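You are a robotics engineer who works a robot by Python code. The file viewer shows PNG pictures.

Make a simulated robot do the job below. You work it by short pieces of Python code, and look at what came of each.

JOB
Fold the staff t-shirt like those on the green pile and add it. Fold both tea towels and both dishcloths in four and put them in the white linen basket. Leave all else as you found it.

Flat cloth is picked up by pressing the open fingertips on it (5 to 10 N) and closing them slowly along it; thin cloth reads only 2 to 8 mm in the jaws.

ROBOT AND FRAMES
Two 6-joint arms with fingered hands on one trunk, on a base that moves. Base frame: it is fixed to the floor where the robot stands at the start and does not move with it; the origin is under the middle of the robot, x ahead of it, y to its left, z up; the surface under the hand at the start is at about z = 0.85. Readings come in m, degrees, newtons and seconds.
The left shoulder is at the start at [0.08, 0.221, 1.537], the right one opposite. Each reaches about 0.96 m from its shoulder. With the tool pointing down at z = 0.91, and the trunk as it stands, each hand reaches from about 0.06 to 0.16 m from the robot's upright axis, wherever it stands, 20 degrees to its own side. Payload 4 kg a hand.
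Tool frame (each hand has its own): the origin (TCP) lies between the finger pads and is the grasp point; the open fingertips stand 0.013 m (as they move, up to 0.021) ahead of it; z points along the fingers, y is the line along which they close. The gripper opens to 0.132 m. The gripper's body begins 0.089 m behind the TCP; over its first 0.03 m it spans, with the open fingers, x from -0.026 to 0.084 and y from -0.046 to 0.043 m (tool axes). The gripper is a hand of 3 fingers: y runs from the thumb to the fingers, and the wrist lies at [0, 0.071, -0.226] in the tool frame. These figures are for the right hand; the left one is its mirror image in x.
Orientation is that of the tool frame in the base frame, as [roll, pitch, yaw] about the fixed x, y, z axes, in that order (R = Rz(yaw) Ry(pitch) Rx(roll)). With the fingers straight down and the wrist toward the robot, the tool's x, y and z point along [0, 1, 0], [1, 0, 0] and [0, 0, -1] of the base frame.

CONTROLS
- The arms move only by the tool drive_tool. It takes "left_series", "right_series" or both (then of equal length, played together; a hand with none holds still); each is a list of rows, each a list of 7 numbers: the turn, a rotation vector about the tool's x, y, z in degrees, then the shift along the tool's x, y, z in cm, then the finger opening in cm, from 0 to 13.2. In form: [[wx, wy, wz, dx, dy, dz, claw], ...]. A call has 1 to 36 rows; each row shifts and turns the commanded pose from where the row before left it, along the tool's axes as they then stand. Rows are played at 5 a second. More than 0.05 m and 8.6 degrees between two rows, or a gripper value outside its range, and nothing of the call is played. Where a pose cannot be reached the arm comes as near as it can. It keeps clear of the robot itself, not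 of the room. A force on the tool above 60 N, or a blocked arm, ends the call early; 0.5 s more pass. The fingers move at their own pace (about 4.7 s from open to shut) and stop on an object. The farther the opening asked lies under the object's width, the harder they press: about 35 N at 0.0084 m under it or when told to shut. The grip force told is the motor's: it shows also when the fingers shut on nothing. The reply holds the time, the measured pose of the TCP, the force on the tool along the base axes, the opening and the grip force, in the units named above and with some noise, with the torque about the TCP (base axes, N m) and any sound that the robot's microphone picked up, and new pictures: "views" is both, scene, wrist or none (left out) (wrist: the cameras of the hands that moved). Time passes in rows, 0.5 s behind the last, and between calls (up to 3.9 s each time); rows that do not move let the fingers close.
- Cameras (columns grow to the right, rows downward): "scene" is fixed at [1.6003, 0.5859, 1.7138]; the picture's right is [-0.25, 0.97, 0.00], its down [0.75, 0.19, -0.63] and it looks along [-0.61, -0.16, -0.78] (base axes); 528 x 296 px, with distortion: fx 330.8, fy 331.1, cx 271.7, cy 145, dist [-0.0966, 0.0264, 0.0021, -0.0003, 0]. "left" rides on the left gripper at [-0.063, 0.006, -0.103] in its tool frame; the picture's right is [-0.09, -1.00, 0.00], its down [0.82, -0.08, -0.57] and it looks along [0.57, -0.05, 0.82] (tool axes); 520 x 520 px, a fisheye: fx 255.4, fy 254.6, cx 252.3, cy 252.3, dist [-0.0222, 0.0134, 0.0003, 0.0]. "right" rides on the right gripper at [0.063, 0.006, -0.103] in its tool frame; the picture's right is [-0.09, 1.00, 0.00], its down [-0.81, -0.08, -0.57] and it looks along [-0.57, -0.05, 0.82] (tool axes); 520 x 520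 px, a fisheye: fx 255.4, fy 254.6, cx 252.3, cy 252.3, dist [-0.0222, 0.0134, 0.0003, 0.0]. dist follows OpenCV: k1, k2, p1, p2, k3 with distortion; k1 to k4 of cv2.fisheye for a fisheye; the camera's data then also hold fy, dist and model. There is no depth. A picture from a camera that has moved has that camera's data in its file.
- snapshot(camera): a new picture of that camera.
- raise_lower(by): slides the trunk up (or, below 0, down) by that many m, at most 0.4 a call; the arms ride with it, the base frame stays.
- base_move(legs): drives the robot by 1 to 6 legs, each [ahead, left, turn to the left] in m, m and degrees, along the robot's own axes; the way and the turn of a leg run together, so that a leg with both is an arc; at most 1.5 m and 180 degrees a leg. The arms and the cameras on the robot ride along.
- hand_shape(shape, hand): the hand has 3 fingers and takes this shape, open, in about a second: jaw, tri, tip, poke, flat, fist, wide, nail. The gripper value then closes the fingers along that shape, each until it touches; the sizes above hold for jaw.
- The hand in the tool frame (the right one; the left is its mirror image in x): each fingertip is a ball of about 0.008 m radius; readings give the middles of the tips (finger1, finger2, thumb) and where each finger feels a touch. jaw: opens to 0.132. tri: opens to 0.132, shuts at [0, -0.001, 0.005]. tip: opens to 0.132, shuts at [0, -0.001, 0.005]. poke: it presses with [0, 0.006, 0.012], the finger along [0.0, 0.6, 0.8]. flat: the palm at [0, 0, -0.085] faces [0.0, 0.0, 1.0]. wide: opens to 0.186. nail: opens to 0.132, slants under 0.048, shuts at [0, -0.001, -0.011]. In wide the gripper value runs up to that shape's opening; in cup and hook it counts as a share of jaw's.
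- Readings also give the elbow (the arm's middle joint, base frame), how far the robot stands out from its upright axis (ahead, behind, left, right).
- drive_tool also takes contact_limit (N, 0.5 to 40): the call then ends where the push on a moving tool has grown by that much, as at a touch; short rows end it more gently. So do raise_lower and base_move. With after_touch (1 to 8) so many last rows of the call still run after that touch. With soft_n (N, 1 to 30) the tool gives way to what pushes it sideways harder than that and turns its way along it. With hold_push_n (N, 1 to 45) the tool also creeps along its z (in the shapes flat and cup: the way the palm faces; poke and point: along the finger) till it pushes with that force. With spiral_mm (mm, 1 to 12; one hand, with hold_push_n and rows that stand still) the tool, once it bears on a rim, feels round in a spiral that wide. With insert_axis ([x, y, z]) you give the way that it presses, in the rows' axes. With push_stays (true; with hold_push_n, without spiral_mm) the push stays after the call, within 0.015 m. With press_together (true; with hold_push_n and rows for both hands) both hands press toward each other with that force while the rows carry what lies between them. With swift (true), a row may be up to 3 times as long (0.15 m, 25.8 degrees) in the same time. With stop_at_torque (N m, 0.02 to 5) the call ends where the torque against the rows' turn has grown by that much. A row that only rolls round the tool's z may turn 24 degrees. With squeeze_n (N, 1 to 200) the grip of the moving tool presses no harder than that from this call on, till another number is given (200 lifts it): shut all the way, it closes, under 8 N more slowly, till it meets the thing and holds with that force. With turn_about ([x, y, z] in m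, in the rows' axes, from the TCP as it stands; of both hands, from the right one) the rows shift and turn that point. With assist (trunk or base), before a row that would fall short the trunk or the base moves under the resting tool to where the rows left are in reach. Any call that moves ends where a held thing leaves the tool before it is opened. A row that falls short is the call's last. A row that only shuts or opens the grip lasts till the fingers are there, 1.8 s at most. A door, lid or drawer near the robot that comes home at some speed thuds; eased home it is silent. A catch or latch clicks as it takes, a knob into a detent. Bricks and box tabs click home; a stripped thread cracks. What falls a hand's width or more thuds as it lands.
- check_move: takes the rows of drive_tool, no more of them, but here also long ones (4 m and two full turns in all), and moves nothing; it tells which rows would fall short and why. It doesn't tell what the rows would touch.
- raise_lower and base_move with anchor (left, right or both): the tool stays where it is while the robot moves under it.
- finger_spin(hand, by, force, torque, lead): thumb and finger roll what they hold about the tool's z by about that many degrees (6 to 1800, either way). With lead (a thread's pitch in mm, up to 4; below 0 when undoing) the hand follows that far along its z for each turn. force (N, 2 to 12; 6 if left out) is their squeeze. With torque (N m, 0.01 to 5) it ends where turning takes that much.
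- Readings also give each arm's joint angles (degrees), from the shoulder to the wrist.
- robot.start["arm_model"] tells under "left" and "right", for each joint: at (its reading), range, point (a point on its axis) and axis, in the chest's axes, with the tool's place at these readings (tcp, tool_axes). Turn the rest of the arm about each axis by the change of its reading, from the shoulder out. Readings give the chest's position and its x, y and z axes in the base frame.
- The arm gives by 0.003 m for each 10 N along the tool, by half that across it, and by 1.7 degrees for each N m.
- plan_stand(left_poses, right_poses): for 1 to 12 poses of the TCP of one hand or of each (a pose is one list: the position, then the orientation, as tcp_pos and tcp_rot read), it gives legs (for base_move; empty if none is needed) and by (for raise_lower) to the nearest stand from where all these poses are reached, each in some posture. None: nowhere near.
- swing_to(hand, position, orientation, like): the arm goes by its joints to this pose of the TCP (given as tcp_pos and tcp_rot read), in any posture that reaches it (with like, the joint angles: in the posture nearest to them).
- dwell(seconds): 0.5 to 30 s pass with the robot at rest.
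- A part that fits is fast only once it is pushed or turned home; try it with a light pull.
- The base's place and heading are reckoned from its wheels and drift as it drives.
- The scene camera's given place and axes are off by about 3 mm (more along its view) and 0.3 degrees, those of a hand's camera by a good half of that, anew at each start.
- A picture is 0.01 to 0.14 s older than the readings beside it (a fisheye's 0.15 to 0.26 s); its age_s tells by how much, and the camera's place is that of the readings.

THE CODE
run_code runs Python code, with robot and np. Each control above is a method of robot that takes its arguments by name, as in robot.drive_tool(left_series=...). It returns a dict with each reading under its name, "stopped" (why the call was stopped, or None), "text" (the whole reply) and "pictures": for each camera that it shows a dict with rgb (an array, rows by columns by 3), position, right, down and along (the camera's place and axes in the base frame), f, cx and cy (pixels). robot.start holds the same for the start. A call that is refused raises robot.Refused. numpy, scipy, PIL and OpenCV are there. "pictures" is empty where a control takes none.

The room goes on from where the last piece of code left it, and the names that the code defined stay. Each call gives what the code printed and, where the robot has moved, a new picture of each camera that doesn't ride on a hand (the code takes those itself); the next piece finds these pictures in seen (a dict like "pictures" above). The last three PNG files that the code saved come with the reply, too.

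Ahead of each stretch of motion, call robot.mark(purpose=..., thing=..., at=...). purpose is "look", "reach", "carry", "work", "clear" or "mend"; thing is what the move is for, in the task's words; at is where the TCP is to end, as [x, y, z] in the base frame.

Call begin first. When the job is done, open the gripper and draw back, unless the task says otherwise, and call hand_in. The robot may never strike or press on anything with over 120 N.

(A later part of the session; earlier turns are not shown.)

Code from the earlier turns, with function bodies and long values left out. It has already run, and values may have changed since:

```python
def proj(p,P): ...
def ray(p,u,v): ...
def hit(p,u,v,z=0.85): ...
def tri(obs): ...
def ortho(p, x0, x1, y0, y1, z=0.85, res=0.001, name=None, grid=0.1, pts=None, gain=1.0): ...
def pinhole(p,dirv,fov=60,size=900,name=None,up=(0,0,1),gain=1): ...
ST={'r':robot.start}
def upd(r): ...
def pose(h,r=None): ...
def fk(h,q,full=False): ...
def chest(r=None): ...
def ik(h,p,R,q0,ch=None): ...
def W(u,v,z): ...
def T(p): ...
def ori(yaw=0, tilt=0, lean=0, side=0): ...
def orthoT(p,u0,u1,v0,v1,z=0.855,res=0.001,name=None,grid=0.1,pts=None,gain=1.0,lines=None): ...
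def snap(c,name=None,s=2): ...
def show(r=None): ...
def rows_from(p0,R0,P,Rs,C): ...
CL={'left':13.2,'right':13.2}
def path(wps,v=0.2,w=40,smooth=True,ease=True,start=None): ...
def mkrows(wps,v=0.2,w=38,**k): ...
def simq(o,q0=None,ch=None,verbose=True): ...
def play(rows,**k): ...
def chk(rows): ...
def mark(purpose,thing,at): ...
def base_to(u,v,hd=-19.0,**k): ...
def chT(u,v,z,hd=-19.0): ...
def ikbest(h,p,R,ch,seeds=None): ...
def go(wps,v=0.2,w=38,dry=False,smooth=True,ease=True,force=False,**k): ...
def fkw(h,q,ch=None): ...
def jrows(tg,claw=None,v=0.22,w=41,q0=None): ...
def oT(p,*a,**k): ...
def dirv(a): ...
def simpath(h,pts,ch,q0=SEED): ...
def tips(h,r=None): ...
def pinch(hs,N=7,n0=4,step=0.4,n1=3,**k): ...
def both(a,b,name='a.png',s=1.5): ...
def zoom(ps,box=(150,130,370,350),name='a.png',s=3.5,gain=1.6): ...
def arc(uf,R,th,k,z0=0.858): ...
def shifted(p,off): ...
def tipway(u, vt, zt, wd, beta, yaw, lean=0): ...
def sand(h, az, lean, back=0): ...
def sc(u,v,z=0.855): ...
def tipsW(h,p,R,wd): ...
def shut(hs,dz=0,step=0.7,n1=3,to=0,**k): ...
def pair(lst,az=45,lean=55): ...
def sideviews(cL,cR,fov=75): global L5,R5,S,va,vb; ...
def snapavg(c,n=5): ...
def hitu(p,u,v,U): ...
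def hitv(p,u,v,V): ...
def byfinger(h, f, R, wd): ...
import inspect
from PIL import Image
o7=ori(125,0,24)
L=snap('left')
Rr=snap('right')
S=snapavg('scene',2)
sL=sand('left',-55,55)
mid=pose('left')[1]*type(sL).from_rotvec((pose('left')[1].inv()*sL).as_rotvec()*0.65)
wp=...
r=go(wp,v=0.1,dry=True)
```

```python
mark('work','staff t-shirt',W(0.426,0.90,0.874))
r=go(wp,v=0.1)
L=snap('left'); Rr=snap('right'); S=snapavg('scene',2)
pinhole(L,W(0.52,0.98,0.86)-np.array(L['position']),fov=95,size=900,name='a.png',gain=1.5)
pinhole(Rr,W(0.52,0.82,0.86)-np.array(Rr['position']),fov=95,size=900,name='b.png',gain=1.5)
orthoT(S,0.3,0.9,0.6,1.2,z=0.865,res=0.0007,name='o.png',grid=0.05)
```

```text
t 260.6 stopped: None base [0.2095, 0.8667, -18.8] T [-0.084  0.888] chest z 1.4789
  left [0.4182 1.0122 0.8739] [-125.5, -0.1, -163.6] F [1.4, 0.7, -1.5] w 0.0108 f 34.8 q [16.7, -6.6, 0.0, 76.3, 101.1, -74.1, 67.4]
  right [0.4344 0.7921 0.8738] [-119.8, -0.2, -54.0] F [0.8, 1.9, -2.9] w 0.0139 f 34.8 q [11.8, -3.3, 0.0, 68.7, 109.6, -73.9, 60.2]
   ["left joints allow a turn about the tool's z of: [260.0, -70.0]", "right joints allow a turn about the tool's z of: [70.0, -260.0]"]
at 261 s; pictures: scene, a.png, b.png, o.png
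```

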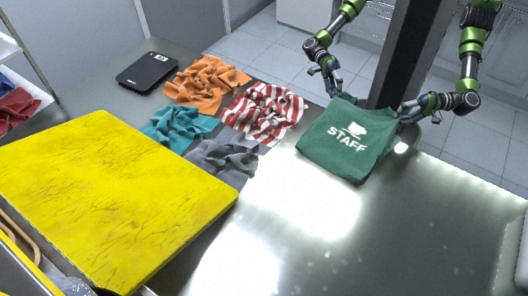

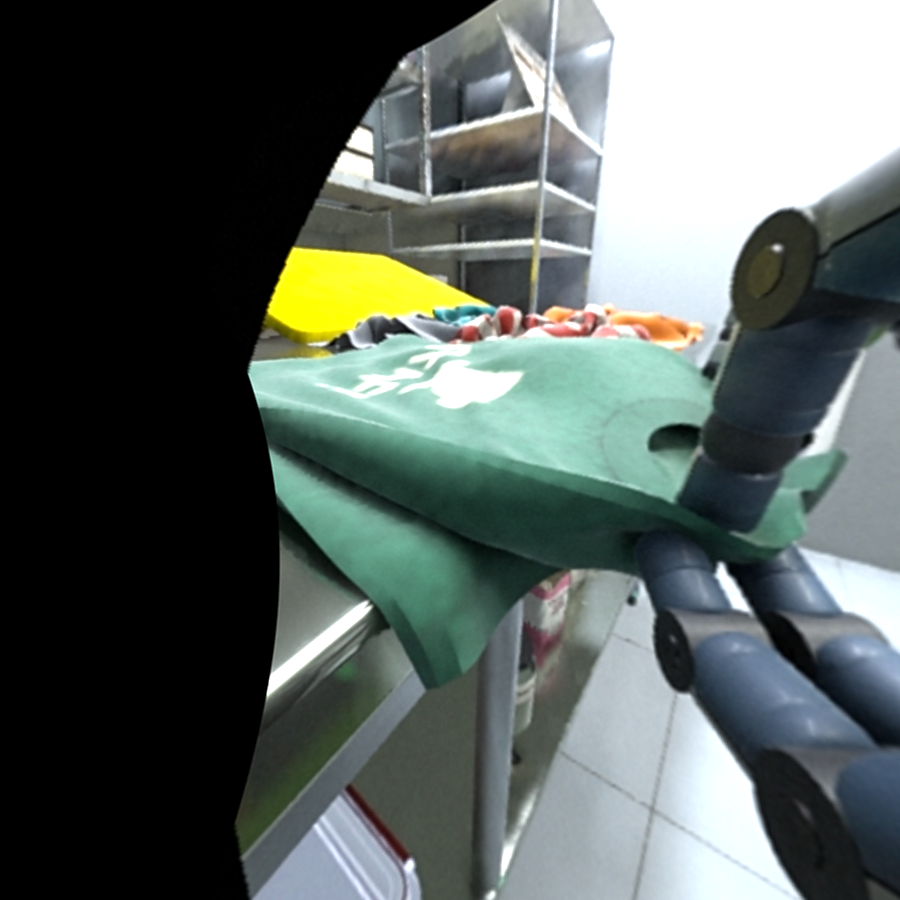

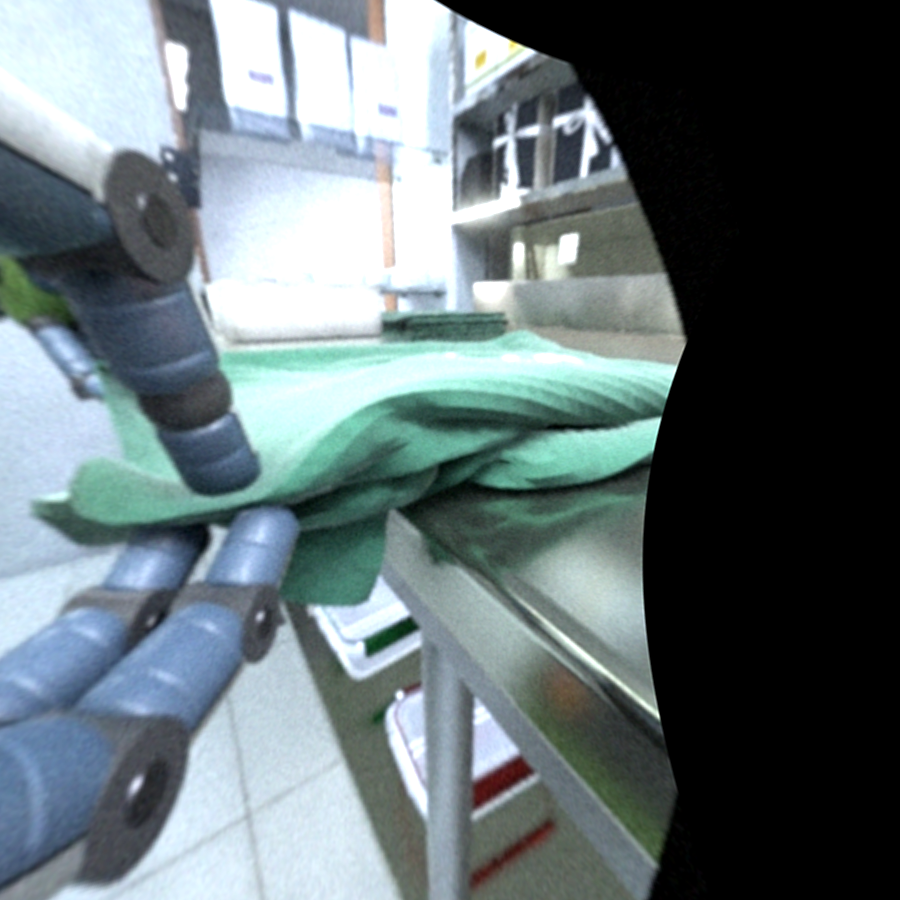

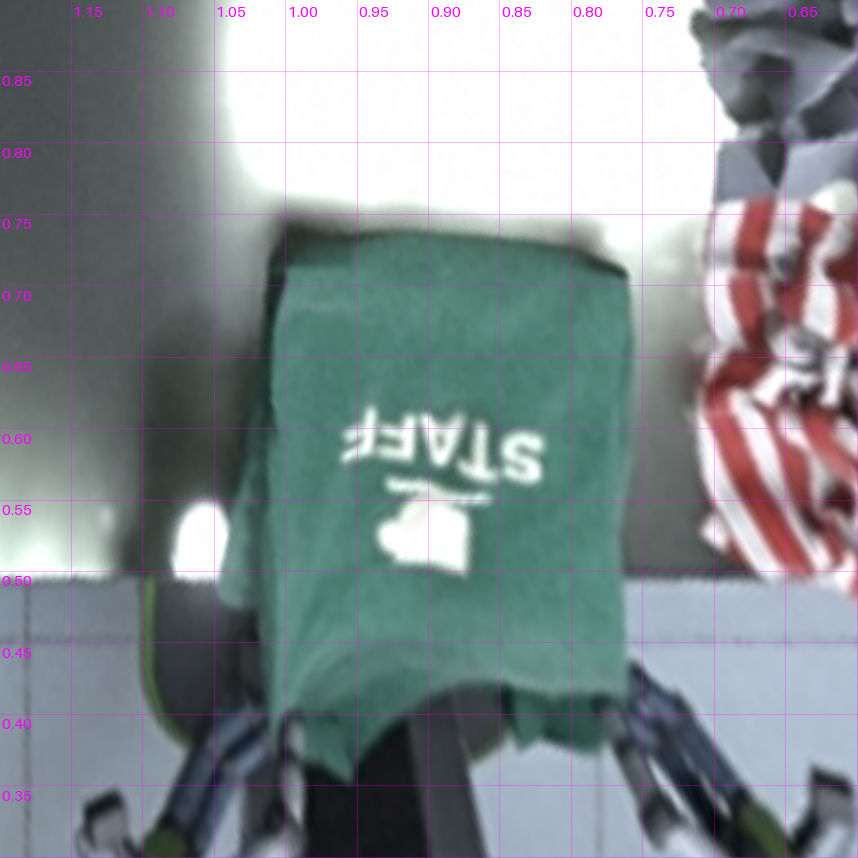

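```python
print(T(L['position']),T(Rr['position']))
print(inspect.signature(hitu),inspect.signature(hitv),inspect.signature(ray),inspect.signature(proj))
pb=pinhole(Rr,W(0.48,0.83,0.85)-np.array(Rr['position']),fov=50,size=900,name='b.png',gain=1.6)
pa=pinhole(L,W(0.48,1.02,0.85)-np.array(L['position']),fov=60,size=900,name='a.png',gain=1.6)
print(type(pb), pb.keys() if isinstance(pb,dict) else None)
```

```text
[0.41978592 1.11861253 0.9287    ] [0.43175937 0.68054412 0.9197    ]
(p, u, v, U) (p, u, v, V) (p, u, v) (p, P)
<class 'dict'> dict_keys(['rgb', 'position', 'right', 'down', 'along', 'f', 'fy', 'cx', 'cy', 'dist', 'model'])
at 261 s; pictures: b.png, a.png
```

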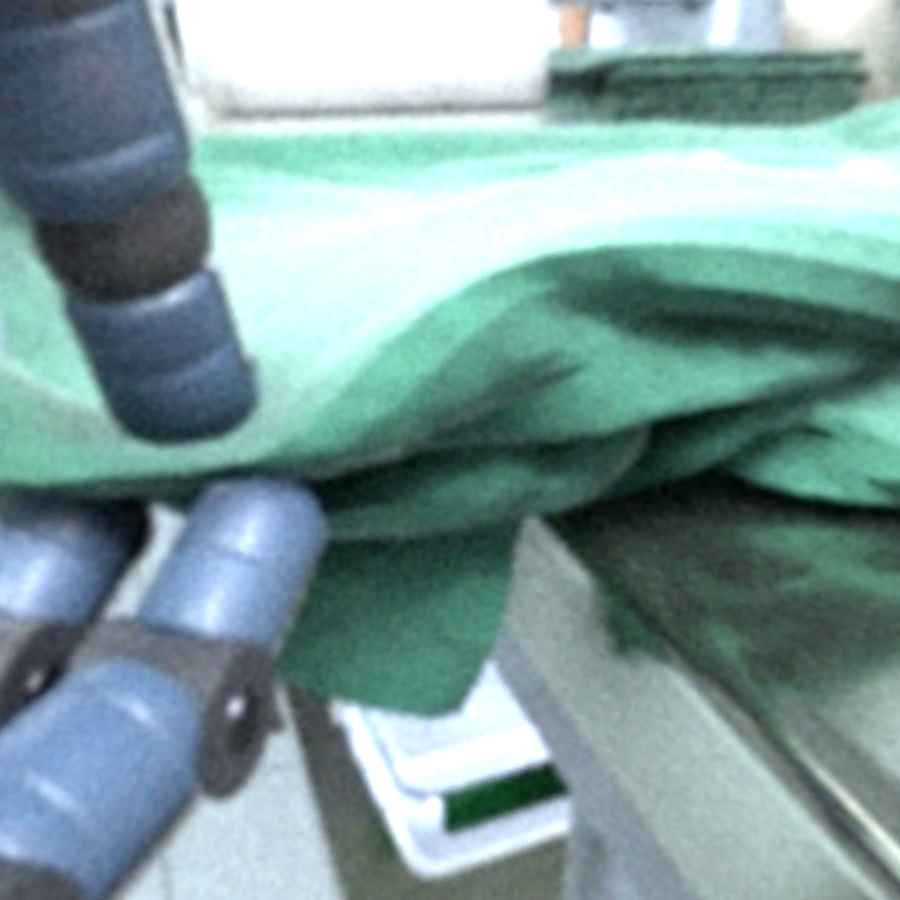

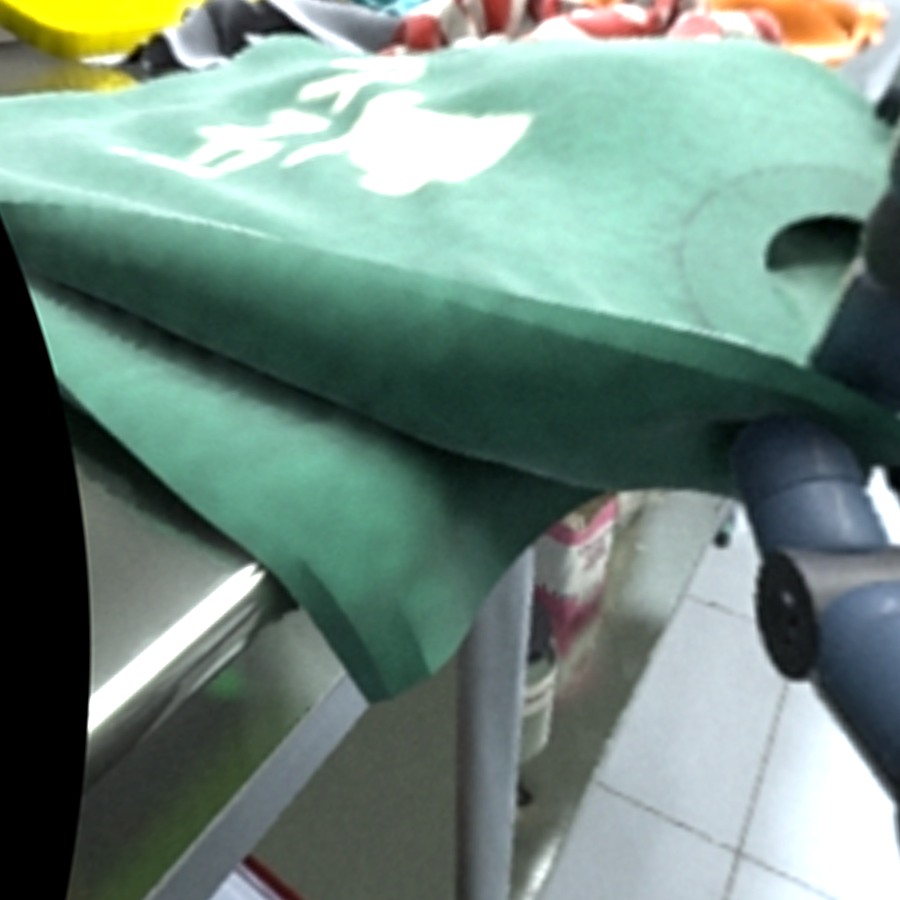

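```python
def tt(p): return np.round(T(p),3)
print('R edge pt', tt(hit(pb,535,515,0.85)), tt(hit(pb,535,515,0.847)), 'edge line', tt(hit(pb,890,890,0.85)),tt(hit(pb,660,645,0.85)))
print('R under edge', tt(hit(pb,730,478,0.852)), tt(hit(pb,890,508,0.852)), tt(hit(pb,600,505,0.852)))
for V in (0.82,0.85,0.88,0.92): print(V,[tt(hitv(pb,x,y,V)) for x,y in [(460,712),(285,675),(525,520),(330,540),(645,435)]])
print('L edge', tt(hit(pa,260,565,0.85)), tt(hit(pa,92,725,0.85)), tt(hit(pa,65,385,0.852)))
for V in (1.035,1.045): print(V,[tt(hitv(pa,x,y,V)) for x,y in [(375,702),(440,665),(300,600)]])
for U in (0.44,0.455): print(U,[tt(hitu(pa,x,y,U)) for x,y in [(375,702),(480,600),(540,535),(610,495)]])
```

```text
R edge pt [0.485 0.802 0.85 ] [0.487 0.808 0.847] edge line [0.488 0.727 0.85 ] [0.486 0.766 0.85 ]
R under edge [0.518 0.801 0.852] [0.536 0.784 0.852] [0.494 0.799 0.852]
0.82 [array([0.186, 0.931, 0.8  ]), array([0.155, 0.921, 0.816]), array([0.197, 0.935, 0.839]), array([0.164, 0.924, 0.841]), array([0.218, 0.942, 0.853])]
0.85 [array([0.186, 0.963, 0.774]), array([0.149, 0.95 , 0.794]), array([0.199, 0.968, 0.822]), array([0.159, 0.954, 0.824]), array([0.225, 0.976, 0.838])]
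0.88 [array([0.185, 0.995, 0.749]), array([0.142, 0.98 , 0.771]), array([0.201, 1.   , 0.805]), array([0.154, 0.984, 0.807]), array([0.232, 1.011, 0.824])]
0.92 [array([0.185, 1.037, 0.714]), array([0.133, 1.019, 0.742]), array([0.204, 1.043, 0.782]), array([0.148, 1.024, 0.785]), array([0.241, 1.056, 0.805])]
L edge [0.488 1.06  0.85 ] [0.486 1.091 0.85 ] [0.556 1.043 0.852]
1.035 [array([0.126, 1.138, 0.79 ]), array([0.11 , 1.133, 0.812]), array([0.143, 1.144, 0.811])]
1.045 [array([0.115, 1.145, 0.806]), array([0.101, 1.14 , 0.826]), array([0.13 , 1.15 , 0.825])]
0.44 [array([0.06 , 1.178, 0.889]), array([0.064, 1.165, 0.886]), array([0.067, 1.156, 0.885]), array([0.073, 1.138, 0.877])]
0.455 [array([0.08 , 1.166, 0.859]), array([0.087, 1.144, 0.854]), array([0.093, 1.127, 0.852]), array([0.104, 1.096, 0.839])]
at 261 s; pictures: none, as the robot has not moved
```

```python
rr=lambda x: np.round(x,3).tolist()
for V in (0.805,0.82,0.85): print(V,[rr(hitv(pb,x,y,V)) for x,y in [(460,712),(285,675),(525,520),(330,540),(645,435)]])
for V in (1.045,1.055,1.062): print(V,[rr(hitv(pa,x,y,V)) for x,y in [(375,702),(440,665),(300,600)]])
for U in (0.465,0.475): print(U,[rr(hitu(pa,x,y,U)) for x,y in [(375,702),(480,600),(540,535),(610,495)]])
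# triangulate left hem corner with scene
pS=pinhole(S,W(0.48,1.03,0.85)-np.array(S['position']),fov=12,size=800,name='c.png',gain=1.2)
```

```text
0.805 [[0.474, 0.805, 0.813], [0.445, 0.805, 0.827], [0.484, 0.805, 0.848], [0.453, 0.805, 0.85], [0.504, 0.805, 0.86]]
0.82 [[0.479, 0.82, 0.8], [0.447, 0.82, 0.816], [0.491, 0.82, 0.839], [0.456, 0.82, 0.841], [0.513, 0.82, 0.853]]
0.85 [[0.489, 0.85, 0.774], [0.45, 0.85, 0.794], [0.503, 0.85, 0.822], [0.461, 0.85, 0.824], [0.531, 0.85, 0.838]]
1.045 [[0.481, 1.045, 0.806], [0.467, 1.045, 0.826], [0.497, 1.045, 0.825]]
1.055 [[0.473, 1.055, 0.823], [0.46, 1.055, 0.84], [0.487, 1.055, 0.839]]
1.062 [[0.467, 1.062, 0.835], [0.456, 1.062, 0.85], [0.479, 1.062, 0.849]]
0.465 [[0.465, 1.065, 0.839], [0.465, 1.035, 0.833], [0.465, 1.011, 0.83], [0.465, 0.97, 0.813]]
0.475 [[0.475, 1.053, 0.819], [0.475, 1.016, 0.812], [0.475, 0.987, 0.809], [0.475, 0.937, 0.787]]
at 261 s; pictures: c.png
```

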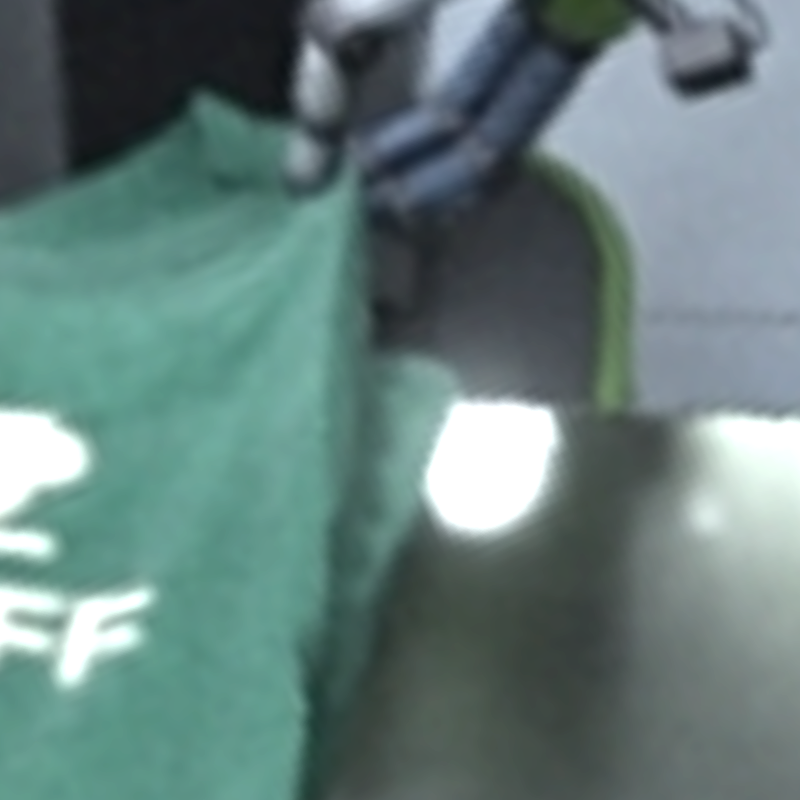

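```python
sL=sand('left',-55,58); sR=sand('right',55,60)
wp={'left':[(W(0.404,1.012,0.874),sL,0),(W(0.412,1.014,0.895),sL,0),(W(0.445,1.030,0.925),sL,0),(W(0.462,1.043,0.884),sL,0)],
    'right':[(W(0.433,0.792,0.874),sR,0),(W(0.438,0.794,0.895),sR,0),(W(0.458,0.810,0.925),sR,0),(W(0.466,0.822,0.884),sR,0)]}
mark('work','staff t-shirt',W(0.464,0.93,0.884))
r=go(wp,v=0.09)
def look2(tl,tr,fov=70):
    global L,Rr,S,pa,pb
    L=snap('left'); Rr=snap('right'); S=snapavg('scene',2)
    pa=pinhole(L,W(*tl)-np.array(L['position']),fov=fov,size=900,name='a.png',gain=1.5)
    pb=pinhole(Rr,W(*tr)-np.array(Rr['position']),fov=fov,size=900,name='b.png',gain=1.5)
look2((0.48,1.04,0.855),(0.48,0.83,0.855),80)
orthoT(S,0.3,0.9,0.6,1.2,z=0.865,res=0.0007,name='o.png',grid=0.05)
```

```text
t 263.9 stopped: None base [0.2095, 0.8667, -18.8] T [-0.084  0.888] chest z 1.4789
  left [0.4617 1.0427 0.8845] [-121.6, -0.2, -164.1] F [1.5, 0.7, -1.3] w 0.0108 f 34.8 q [20.2, 1.9, 0.0, 66.3, 103.5, -79.6, 66.0]
  right [0.4657 0.8225 0.8842] [-119.6, 0.3, -54.0] F [0.8, 1.8, -3.2] w 0.0139 f 35.0 q [5.7, 0.0, 0.0, 66.9, 112.5, -68.3, 60.1]
   ["left joints allow a turn about the tool's z of: [260.0, -70.0]", "right joints allow a turn about the tool's z of: [70.0, -260.0]"]
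at 265 s; pictures: scene, a.png, b.png, o.png
```

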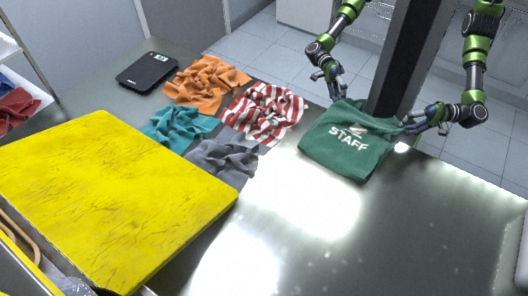

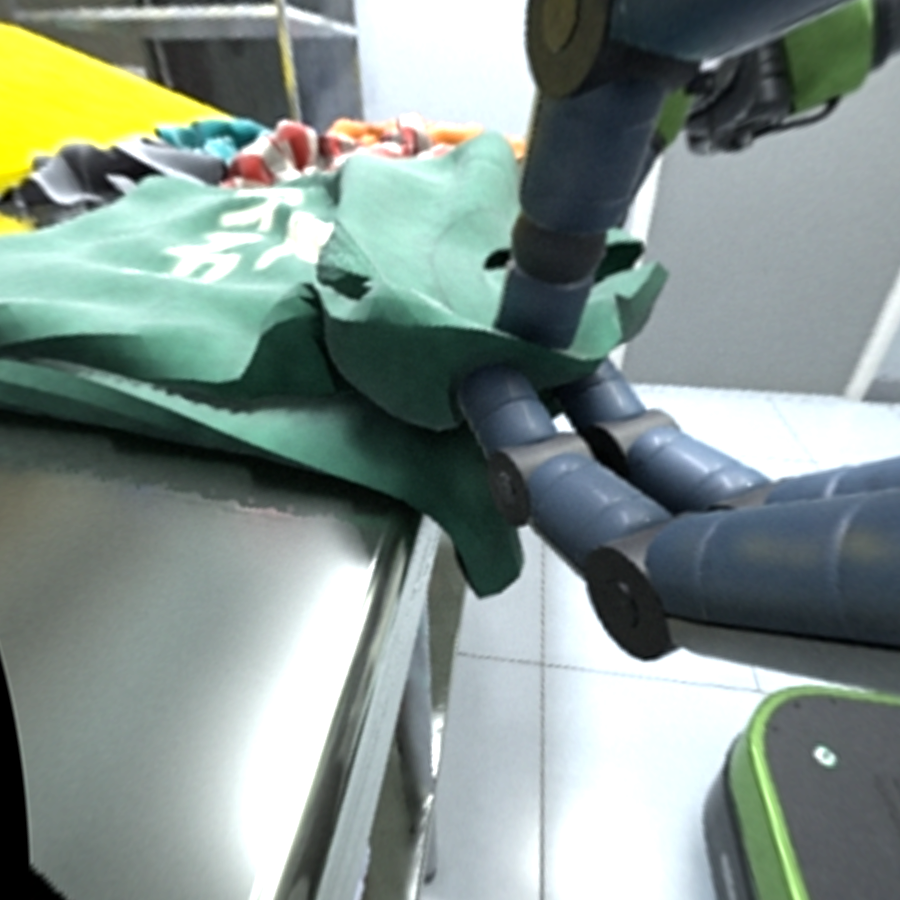

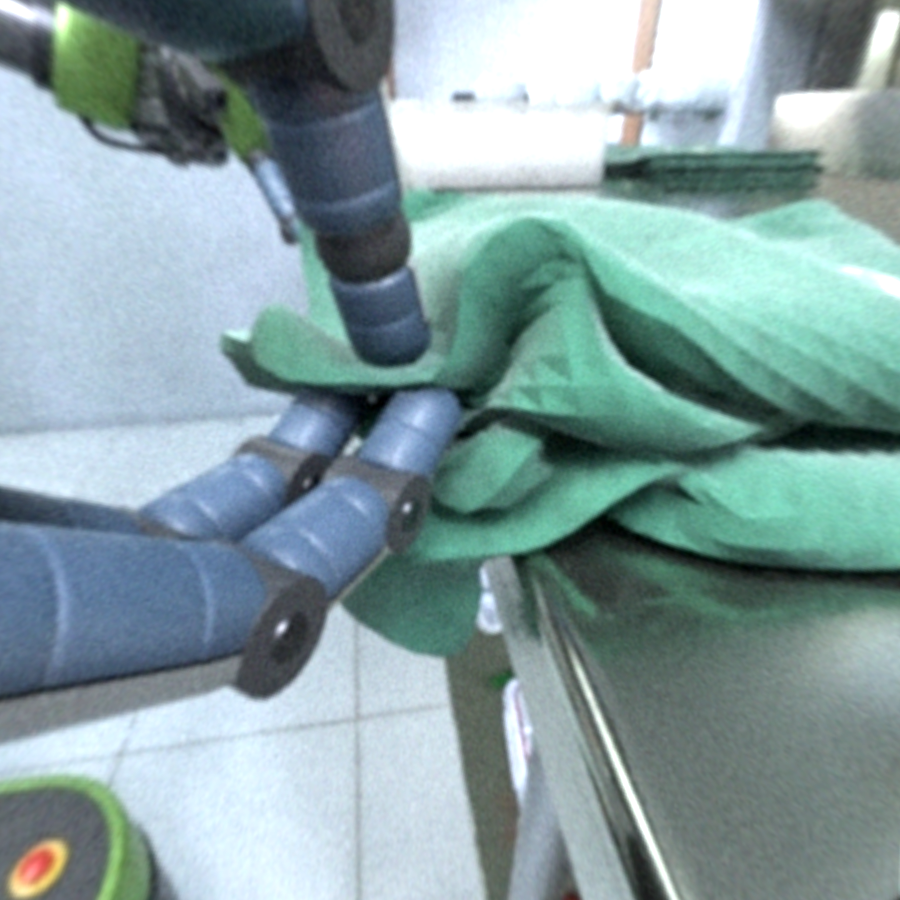

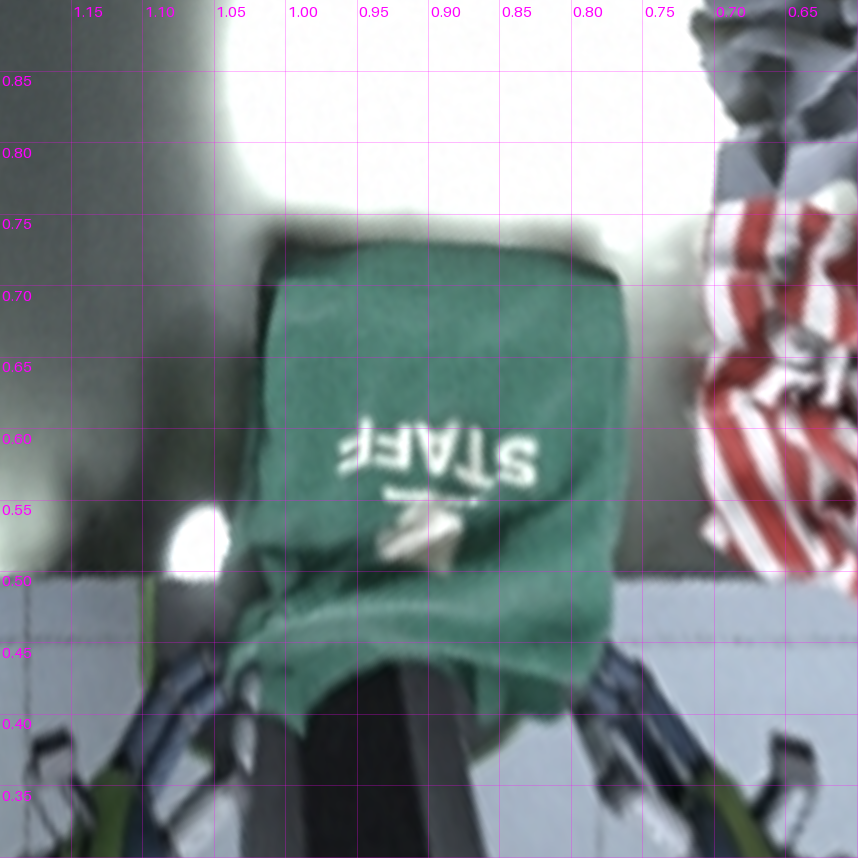

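```python
print('edge',tt(hit(pb,505,558,0.85)))
for V in (0.80,0.81,0.83): print(V,[rr(hitv(pb,x,y,V)) for x,y in [(450,655),(345,603),(410,552),(480,565),(440,505)]])
print('L edge',tt(hit(pa,420,512,0.85)))
for V in (1.045,1.055,1.062): print(V,[rr(hitv(pa,x,y,V)) for x,y in [(482,597),(522,570),(450,535)]])
def TT(a): return np.round([T(x) for x in a],3).tolist()
def bf(h,F,R,w):
    return byfinger(h,W(*F),R,w)
for F,w in [((0.463,0.815,0.874),0.03),((0.450,0.775,0.862),0.05),((0.458,0.780,0.805),0.085),((0.463,0.822,0.803),0.09),((0.463,0.822,0.85),0.03),((0.463,0.822,0.858),0.014)]:
    p=bf('right',F,sR,w); print(tt(p),TT(tipsW('right',p,sR,w)))
print(tips('right'))
```

```text
edge [0.487 0.793 0.85 ]
0.8 [[0.476, 0.8, 0.812], [0.451, 0.8, 0.834], [0.467, 0.8, 0.848], [0.483, 0.8, 0.842], [0.474, 0.8, 0.86]]
0.81 [[0.477, 0.81, 0.799], [0.45, 0.81, 0.824], [0.467, 0.81, 0.839], [0.485, 0.81, 0.832], [0.475, 0.81, 0.853]]
0.83 [[0.48, 0.83, 0.772], [0.447, 0.83, 0.803], [0.468, 0.83, 0.821], [0.489, 0.83, 0.813], [0.477, 0.83, 0.837]]
L edge [0.484 1.059 0.85 ]
1.045 [[0.469, 1.045, 0.806], [0.459, 1.045, 0.82], [0.479, 1.045, 0.83]]
1.055 [[0.469, 1.055, 0.818], [0.459, 1.055, 0.83], [0.478, 1.055, 0.84]]
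1.062 [[0.468, 1.062, 0.826], [0.459, 1.062, 0.838], [0.476, 1.062, 0.846]]
Traceback (most recent call last):
  File "code94", line 9, in <module>
    p=bf('right',F,sR,w); print(tt(p),TT(tipsW('right',p,sR,w)))
                                ~~^^^
  File "code91", line 1, in tt
    def tt(p): return np.round(T(p),3)
                               ~^^^
  File "code4", line 41, in T
    def T(p): p=np.asarray(p,float); return np.array([p@EU,p@EV,p[2]])
                ~~~~~~~~~~^^^^^^^^^
ValueError: setting an array element with a sequence. The requested array has an inhomogeneous shape after 1 dimensions. The detected shape was (3,) + inhomogeneous part.
at 265 s; pictures: none, as the robot has not moved
```

```python
print(byfinger('right',W(0.463,0.815,0.874),sR,0.03))
print(byfinger('right',(0.463,0.815,0.874),sR,3))
print(tips('right'))
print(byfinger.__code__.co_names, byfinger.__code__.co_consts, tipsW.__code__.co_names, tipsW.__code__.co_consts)
```

```text
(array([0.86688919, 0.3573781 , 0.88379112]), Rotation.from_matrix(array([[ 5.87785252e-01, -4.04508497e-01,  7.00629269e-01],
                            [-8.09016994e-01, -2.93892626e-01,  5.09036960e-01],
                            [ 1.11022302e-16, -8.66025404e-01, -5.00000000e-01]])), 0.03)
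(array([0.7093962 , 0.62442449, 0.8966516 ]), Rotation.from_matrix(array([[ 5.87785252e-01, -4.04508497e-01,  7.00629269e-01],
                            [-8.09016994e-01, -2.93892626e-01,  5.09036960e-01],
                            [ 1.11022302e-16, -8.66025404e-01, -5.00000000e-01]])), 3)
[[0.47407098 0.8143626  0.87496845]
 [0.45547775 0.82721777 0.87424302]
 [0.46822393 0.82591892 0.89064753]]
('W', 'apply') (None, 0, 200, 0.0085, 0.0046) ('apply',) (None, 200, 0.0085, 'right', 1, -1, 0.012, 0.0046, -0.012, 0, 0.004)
at 265 s; pictures: none, as the robot has not moved
```

```python
mark('reach','staff t-shirt',W(0.47,0.80,0.864))
rows={'right':[[0,0,0,0,-0.25,0,1.8],[0,0,0,0,-0.35,0,2.6],[0,0,0,0,-0.35,0,3.2]]}
w1=[byfinger('right',(0.463,0.816,0.874),sR,2.6),byfinger('right',(0.452,0.780,0.868),sR,4.6),byfinger('right',(0.453,0.772,0.845),sR,6.2),byfinger('right',(0.457,0.778,0.820),sR,8.0)]
rws=mkrows({'right':w1},v=0.05)[0]
print(np.round(rws['right'],2))
```

```text
[[-0.17  0.06 -0.11  0.07 -0.51 -0.26  1.09]
 [-0.23  0.09 -0.15  0.12 -0.41 -0.38  2.77]
 [ 0.    0.    0.    0.28  0.29 -0.74  3.32]
 [ 0.    0.    0.    0.4   0.51 -1.03  3.87]
 [ 0.    0.    0.    0.36  0.43 -0.8   4.42]
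 [ 0.    0.    0.    0.27  0.45 -0.1   5.17]
 [ 0.    0.    0.    0.31  0.96  0.49  6.02]
 [ 0.    0.    0.    0.13  0.58  0.61  6.82]
 [ 0.    0.    0.   -0.03  0.36  0.86  7.61]
 [ 0.    0.    0.   -0.07  0.11  0.52  8.  ]]
at 265 s; pictures: none, as the robot has not moved
```

```python
rws=mkrows({'right':w1},v=0.042)[0]
rws['right'][0][6]=2.2
rws['right'][1][6]=max(2.6,rws['right'][1][6])
r=play(rws); show(r)
Rr=snap('right'); L=snap('left')
pb=pinhole(Rr,W(0.47,0.83,0.855)-np.array(Rr['position']),fov=85,size=900,name='b.png',gain=1.5)
print(tips('right'),T(Rr['position']))
```

```text
t 269.4 stopped: None base [0.2095, 0.8667, -18.8] T [-0.084  0.888] chest z 1.4789
  left [0.4616 1.0425 0.8843] [-121.7, -0.2, -164.2] F [1.9, 0.5, -1.0] w 0.0108 f 34.8 q [20.2, 1.8, 0.0, 66.4, 103.5, -79.6, 66.0]
  right [0.4688 0.7941 0.8636] [-120.3, 0.1, -54.0] F [0.6, 1.3, -3.1] w 0.0809 f 0.1 q [10.3, 2.9, 0.0, 60.1, 110.6, -73.2, 57.8]
   ["right joints allow a turn about the tool's z of: [70.0, -260.0]"]
[[0.46787489 0.77196639 0.82074267]
 [0.44760039 0.78537984 0.8198858 ]
 [0.48630658 0.81738877 0.90391471]] [0.46668369 0.68262789 0.91      ]
at 270 s; pictures: scene, b.png
```

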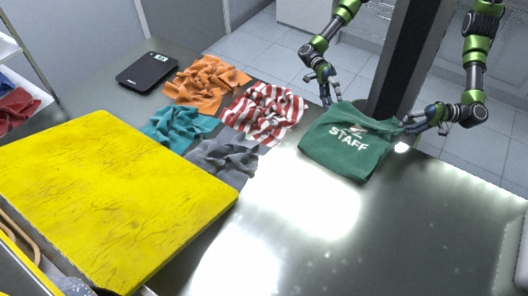

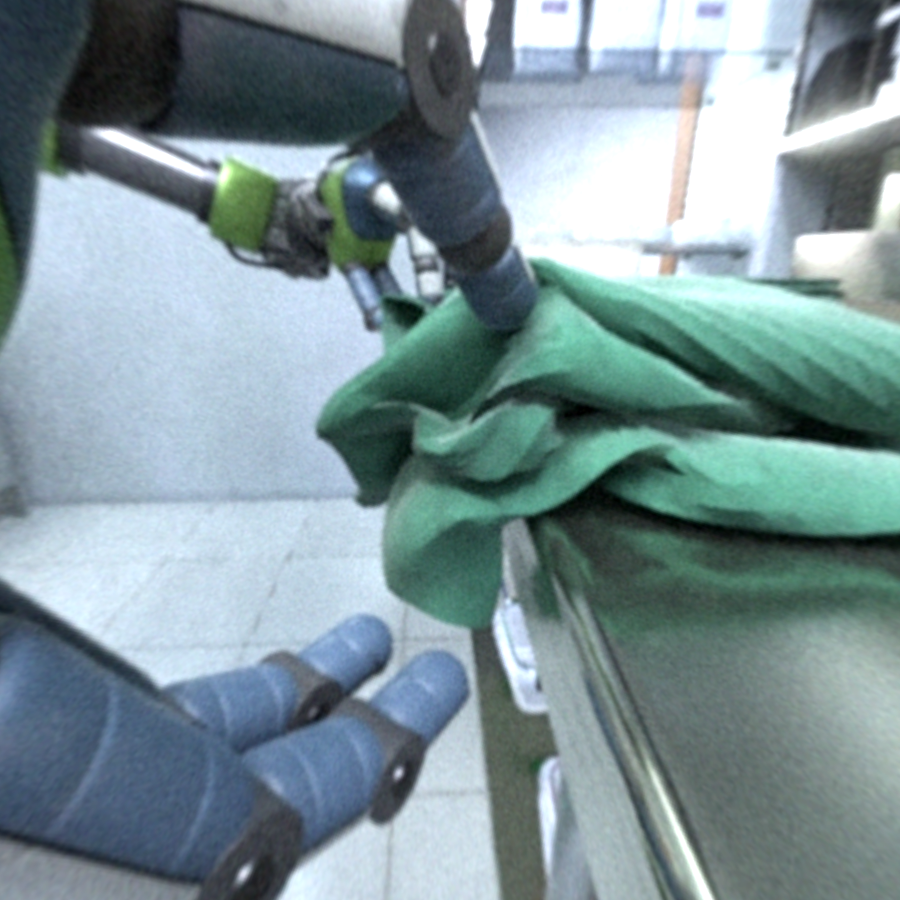

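```python
S=snapavg('scene',4)
pS=pinhole(S,W(0.48,0.82,0.90)-np.array(S['position']),fov=12,size=900,name='c.png',gain=1.3)
pa=pinhole(L,W(0.47,0.82,0.90)-np.array(L['position']),fov=40,size=900,name='a.png',gain=1.5)
pb2=pinhole(Rr,W(0.48,0.82,0.895)-np.array(Rr['position']),fov=45,size=900,name='b.png',gain=1.5)
print(proj(pS,W(*tips('right')[2])))
```

```text
[434.46243516 452.55005597]
at 272 s; pictures: c.png, a.png, b.png
```

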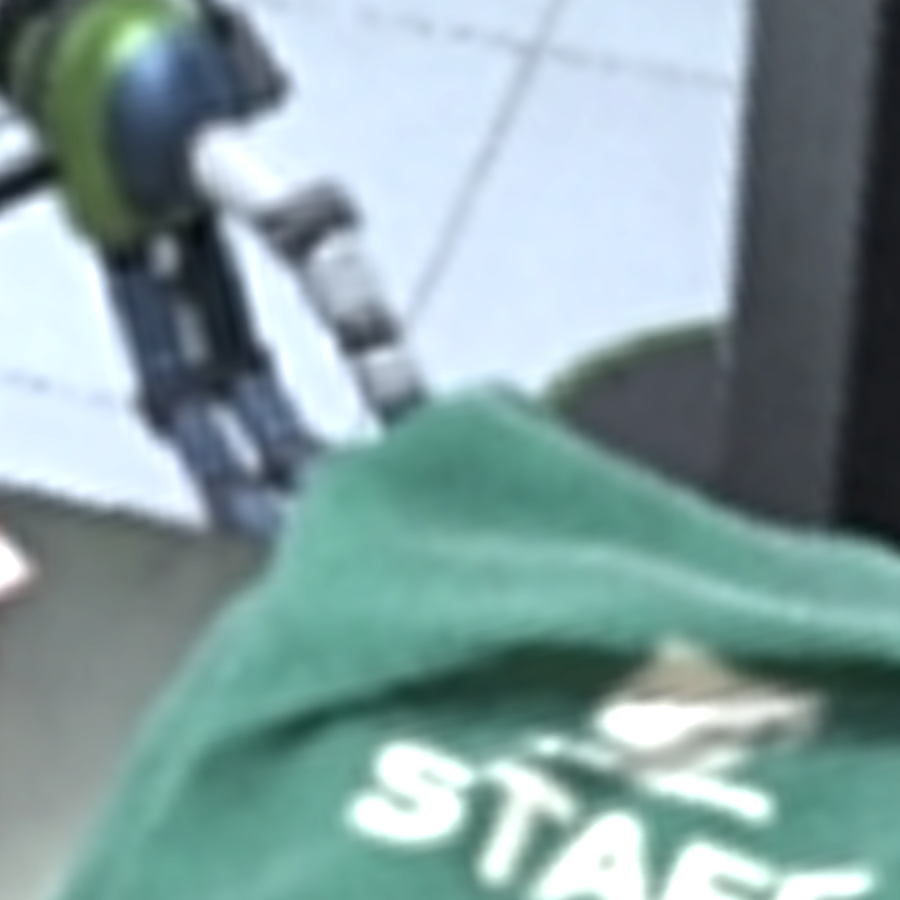

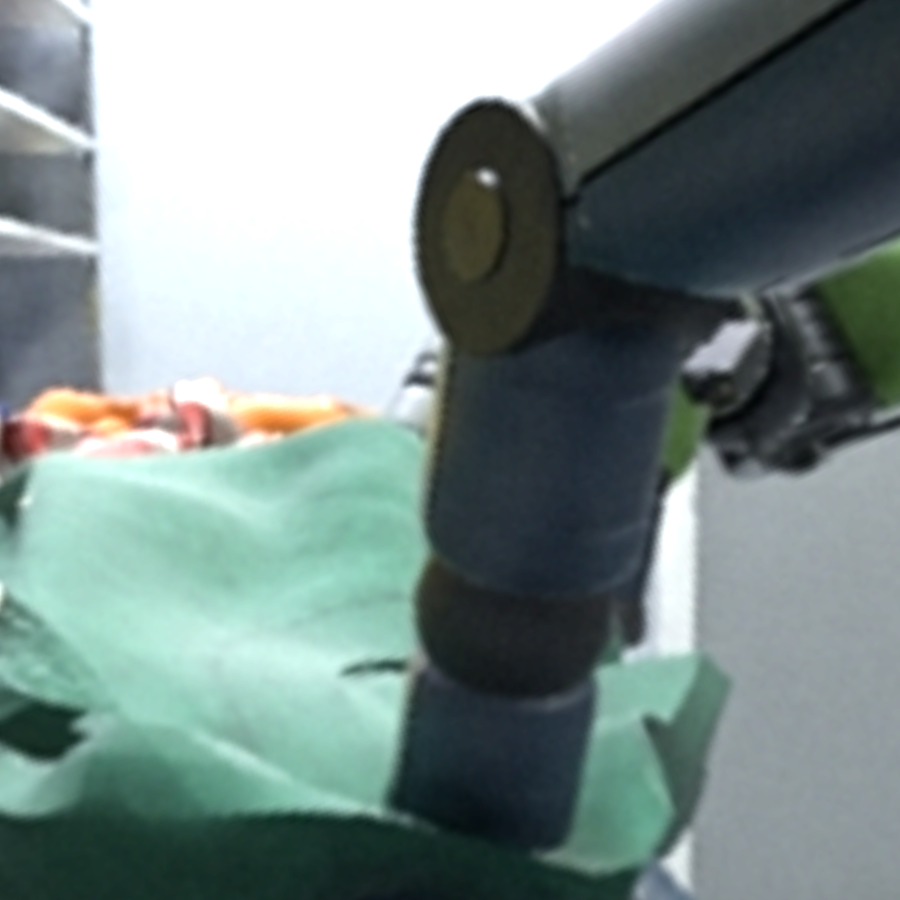

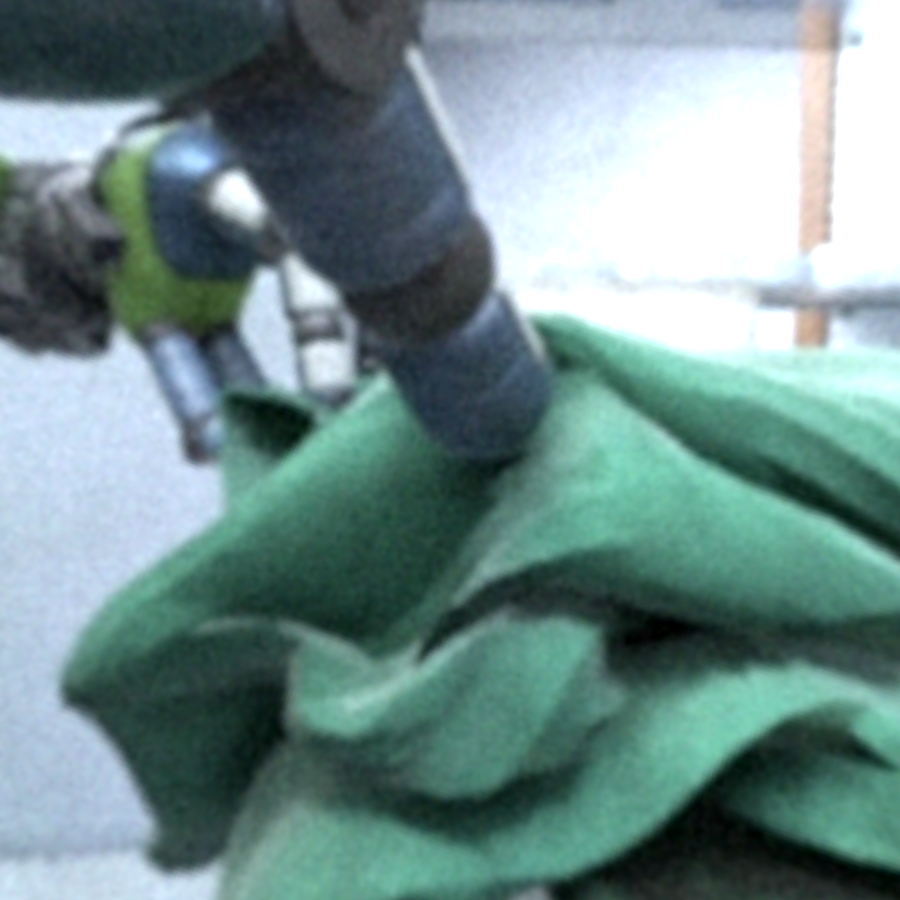

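```python
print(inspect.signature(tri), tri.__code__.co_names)
try:
    print(tri([(pS,485,385),(pb2,530,318)]))
except Exception as e: print(e)
for V in (0.80,0.82,0.84): print(V,[rr(hitv(pb2,x,y,V)) for x,y in [(540,318),(380,375),(230,515),(65,690),(170,860),(700,450)]])
for z in (0.90,0.915): print(z,[tt(hit(pS,x,y,z)) for x,y in [(485,385),(390,435),(310,460),(270,570)]])
```

```text
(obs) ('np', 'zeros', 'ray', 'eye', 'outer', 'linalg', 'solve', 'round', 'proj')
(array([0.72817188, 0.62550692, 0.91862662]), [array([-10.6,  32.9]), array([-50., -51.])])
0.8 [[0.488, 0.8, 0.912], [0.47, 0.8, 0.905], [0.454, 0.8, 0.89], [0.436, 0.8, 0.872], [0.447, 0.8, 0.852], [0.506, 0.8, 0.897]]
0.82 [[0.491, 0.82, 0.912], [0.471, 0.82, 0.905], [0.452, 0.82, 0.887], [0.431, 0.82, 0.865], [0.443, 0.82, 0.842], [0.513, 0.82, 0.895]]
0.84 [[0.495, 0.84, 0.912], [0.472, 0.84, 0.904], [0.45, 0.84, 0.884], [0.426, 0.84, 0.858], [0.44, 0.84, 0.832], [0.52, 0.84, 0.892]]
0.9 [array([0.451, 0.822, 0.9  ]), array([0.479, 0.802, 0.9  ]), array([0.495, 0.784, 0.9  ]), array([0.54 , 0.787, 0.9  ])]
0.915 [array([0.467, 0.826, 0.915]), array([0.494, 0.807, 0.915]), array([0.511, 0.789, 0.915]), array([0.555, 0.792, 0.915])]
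at 272 s; pictures: none, as the robot has not moved
```

```python
w2=[byfinger('right',(0.452,0.754,0.820),sR,9.4),byfinger('right',(0.451,0.750,0.817),sR,11.2),byfinger('right',(0.455,0.772,0.816),sR,12.6),byfinger('right',(0.461,0.832,0.818),sR,12.6)]
mark('reach','staff t-shirt',w2[-1][0])
rws=mkrows({'right':w2},v=0.055)[0]
print(np.round(rws['right'],2)); print(chk(rws))
```

```text
[[ 7.000e-02  1.000e-02 -2.000e-02  3.000e-01  3.300e-01 -6.600e-01
   8.330e+00]
 [ 1.400e-01  2.000e-02 -4.000e-02  4.900e-01  1.900e-01 -9.700e-01
   8.990e+00]
 [ 9.000e-02  1.000e-02 -3.000e-02  2.400e-01 -5.300e-01 -4.900e-01
   1.077e+01]
 [ 0.000e+00  0.000e+00  0.000e+00 -5.000e-02 -6.000e-01  3.100e-01
   1.169e+01]
 [ 0.000e+00  0.000e+00  0.000e+00 -5.100e-01 -7.200e-01  9.000e-01
   1.224e+01]
 [ 0.000e+00  0.000e+00  0.000e+00 -5.000e-01 -5.800e-01  8.400e-01
   1.260e+01]
 [ 0.000e+00  0.000e+00  0.000e+00 -4.600e-01 -5.000e-01  7.600e-01
   1.260e+01]
 [ 0.000e+00  0.000e+00  0.000e+00 -4.700e-01 -4.900e-01  7.600e-01
   1.260e+01]
 [ 0.000e+00  0.000e+00  0.000e+00 -4.900e-01 -4.800e-01  7.700e-01
   1.260e+01]
 [ 0.000e+00  0.000e+00  0.000e+00 -5.200e-01 -4.700e-01  7.600e-01
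   1.260e+01]
 [ 0.000e+00  0.000e+00  0.000e+00 -5.600e-01 -4.500e-01  7.600e-01
   1.260e+01]
 [ 0.000e+00  0.000e+00  0.000e+00 -2.900e-01 -2.200e-01  3.800e-01
   1.260e+01]]
every row is in reach
right fingertips at the last pose, as now bent (base frame): [[0.724, 0.634, 0.839], [0.71, 0.654, 0.838], [0.755, 0.672, 0.922]]
{'stopped': None, 'text': 'every row is in reach\nright fingertips at the last pose, as now bent (base frame): [[0.724, 0.634, 0.839], [0.71, 0.654, 0.838], [0.755, 0.672, 0.922]]', 'every row is in reach': '', 'right fingertips at the last pose, as now bent (base frame)': [[0.724, 0.634, 0.839], [0.71, 0.654, 0.838], [0.755, 0.672, 0.922]], 'pictures': {}}
at 272 s; pictures: scene
```

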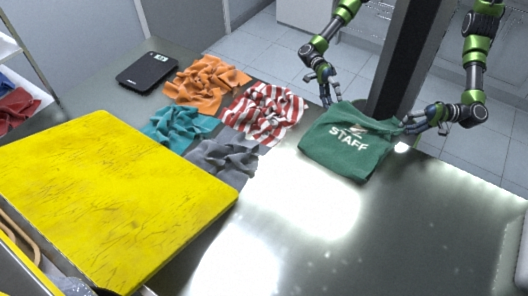

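```python
from scipy.spatial.transform import Rotation as Rot, Slerp
from scipy.ndimage import gaussian_filter1d
def rows2(wps,v=0.15,w=35,cr=0.55,sm=0.7,cl0=None):
    hs=list(wps); K=len(wps[hs[0]])
    st={h:(pose(h)[0],pose(h)[1],(cl0 or {}).get(h,CL[h] if CL[h]>0 else 0.0)) for h in hs}
    pts={h:[st[h]]+list(wps[h]) for h in hs}
    dur=[]
    vv=v if hasattr(v,'__len__') else [v]*K
    for k in range(K):
        d=0
        for h in hs:
            a,b=pts[h][k],pts[h][k+1]
            ca,cb=a[2],b[2]
            d=max(d,np.linalg.norm(b[0]-a[0])/(vv[k]*0.2),np.degrees((a[1].inv()*b[1]).magnitude())/(w*0.2),abs(cb-ca)/cr)
        dur.append(max(d,0.3))
    tk=np.concatenate([[0],np.cumsum(dur)]); n=int(np.ceil(tk[-1]-1e-6))+ (1 if sm>0 else 0)
    ts=np.linspace(0,tk[-1],n+1)
    out={}
    for h in hs:
        P=np.array([p[0] for p in pts[h]]); C=np.array([p[2] for p in pts[h]],float)
        Pi=np.stack([np.interp(ts,tk,P[:,i]) for i in range(3)],1); Ci=np.interp(ts,tk,C)
        Ri=Slerp(tk,Rot.concatenate([p[1] for p in pts[h]]))(np.clip(ts,0,tk[-1]))
        if sm>0 and n>3:
            Ps=gaussian_filter1d(np.vstack([2*Pi[0]-Pi[3:0:-1],Pi,2*Pi[-1]-Pi[-2:-5:-1]]),sm,axis=0)[3:-3]; Ps[0]=Pi[0]; Ps[-1]=Pi[-1]; Pi=Ps
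        rs=[]
        for i in range(n):
            rv=np.degrees((Ri[i].inv()*Ri[i+1]).as_rotvec()); d=Ri[i].inv().apply(Pi[i+1]-Pi[i])*100
            rs.append([*map(float,rv),*map(float,d),float(np.clip(Ci[i+1],0,13.2))])
        out[h]=rs
    return out
rws=rows2({'right':w2},v=0.07)
print(np.round(rws['right'],2).tolist())
r=play(rws); show(r)
Rr=snap('right')
pb=pinhole(Rr,W(0.47,0.85,0.865)-np.array(Rr['position']),fov=95,size=900,name='b.png',gain=1.5)
print(tips('right'))
```

```text
[[0.11, 0.02, -0.03, 0.33, 0.13, -0.7, 8.5], [0.11, 0.02, -0.03, 0.31, 0.11, -0.67, 9.0], [0.09, 0.01, -0.02, 0.24, 0.05, -0.49, 9.49], [0.0, 0.0, 0.0, 0.09, -0.08, -0.16, 9.99], [0.0, 0.0, 0.0, 0.04, -0.12, -0.05, 10.49], [0.0, 0.0, 0.0, -0.01, -0.18, 0.04, 10.99], [0.0, 0.0, 0.0, -0.16, -0.37, 0.33, 11.49], [0.0, 0.0, 0.0, -0.3, -0.54, 0.58, 11.98], [0.0, 0.0, 0.0, -0.38, -0.58, 0.69, 12.48], [0.0, 0.0, 0.0, -0.52, -0.59, 0.83, 12.6], [0.0, 0.0, 0.0, -0.6, -0.59, 0.92, 12.6], [0.0, 0.0, 0.0, -0.62, -0.59, 0.93, 12.6], [0.0, 0.0, 0.0, -0.62, -0.59, 0.94, 12.6], [0.0, 0.0, 0.0, -0.62, -0.59, 0.94, 12.6]]
t 275.6 stopped: None base [0.2095, 0.8667, -18.8] T [-0.084  0.888] chest z 1.4789
  left [0.4616 1.0427 0.8843] [-121.7, -0.2, -164.2] F [1.5, 0.7, -1.2] w 0.0108 f 35.0 q [20.2, 1.8, 0.0, 66.4, 103.5, -79.6, 66.0]
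  right [0.4792 0.8584 0.8824] [-120.0, -0.1, -54.0] F [0.8, 1.5, -3.6] w 0.1265 f 0.1 q [-0.4, 1.9, 0.0, 64.7, 115.7, -63.1, 56.9]
   ["right joints allow a turn about the tool's z of: [70.0, -270.0]"]
[[0.47166546 0.82505902 0.81859803]
 [0.45209357 0.83947075 0.81775921]
 [0.5023233  0.8910116  0.94200785]]
at 276 s; pictures: scene, b.png
```

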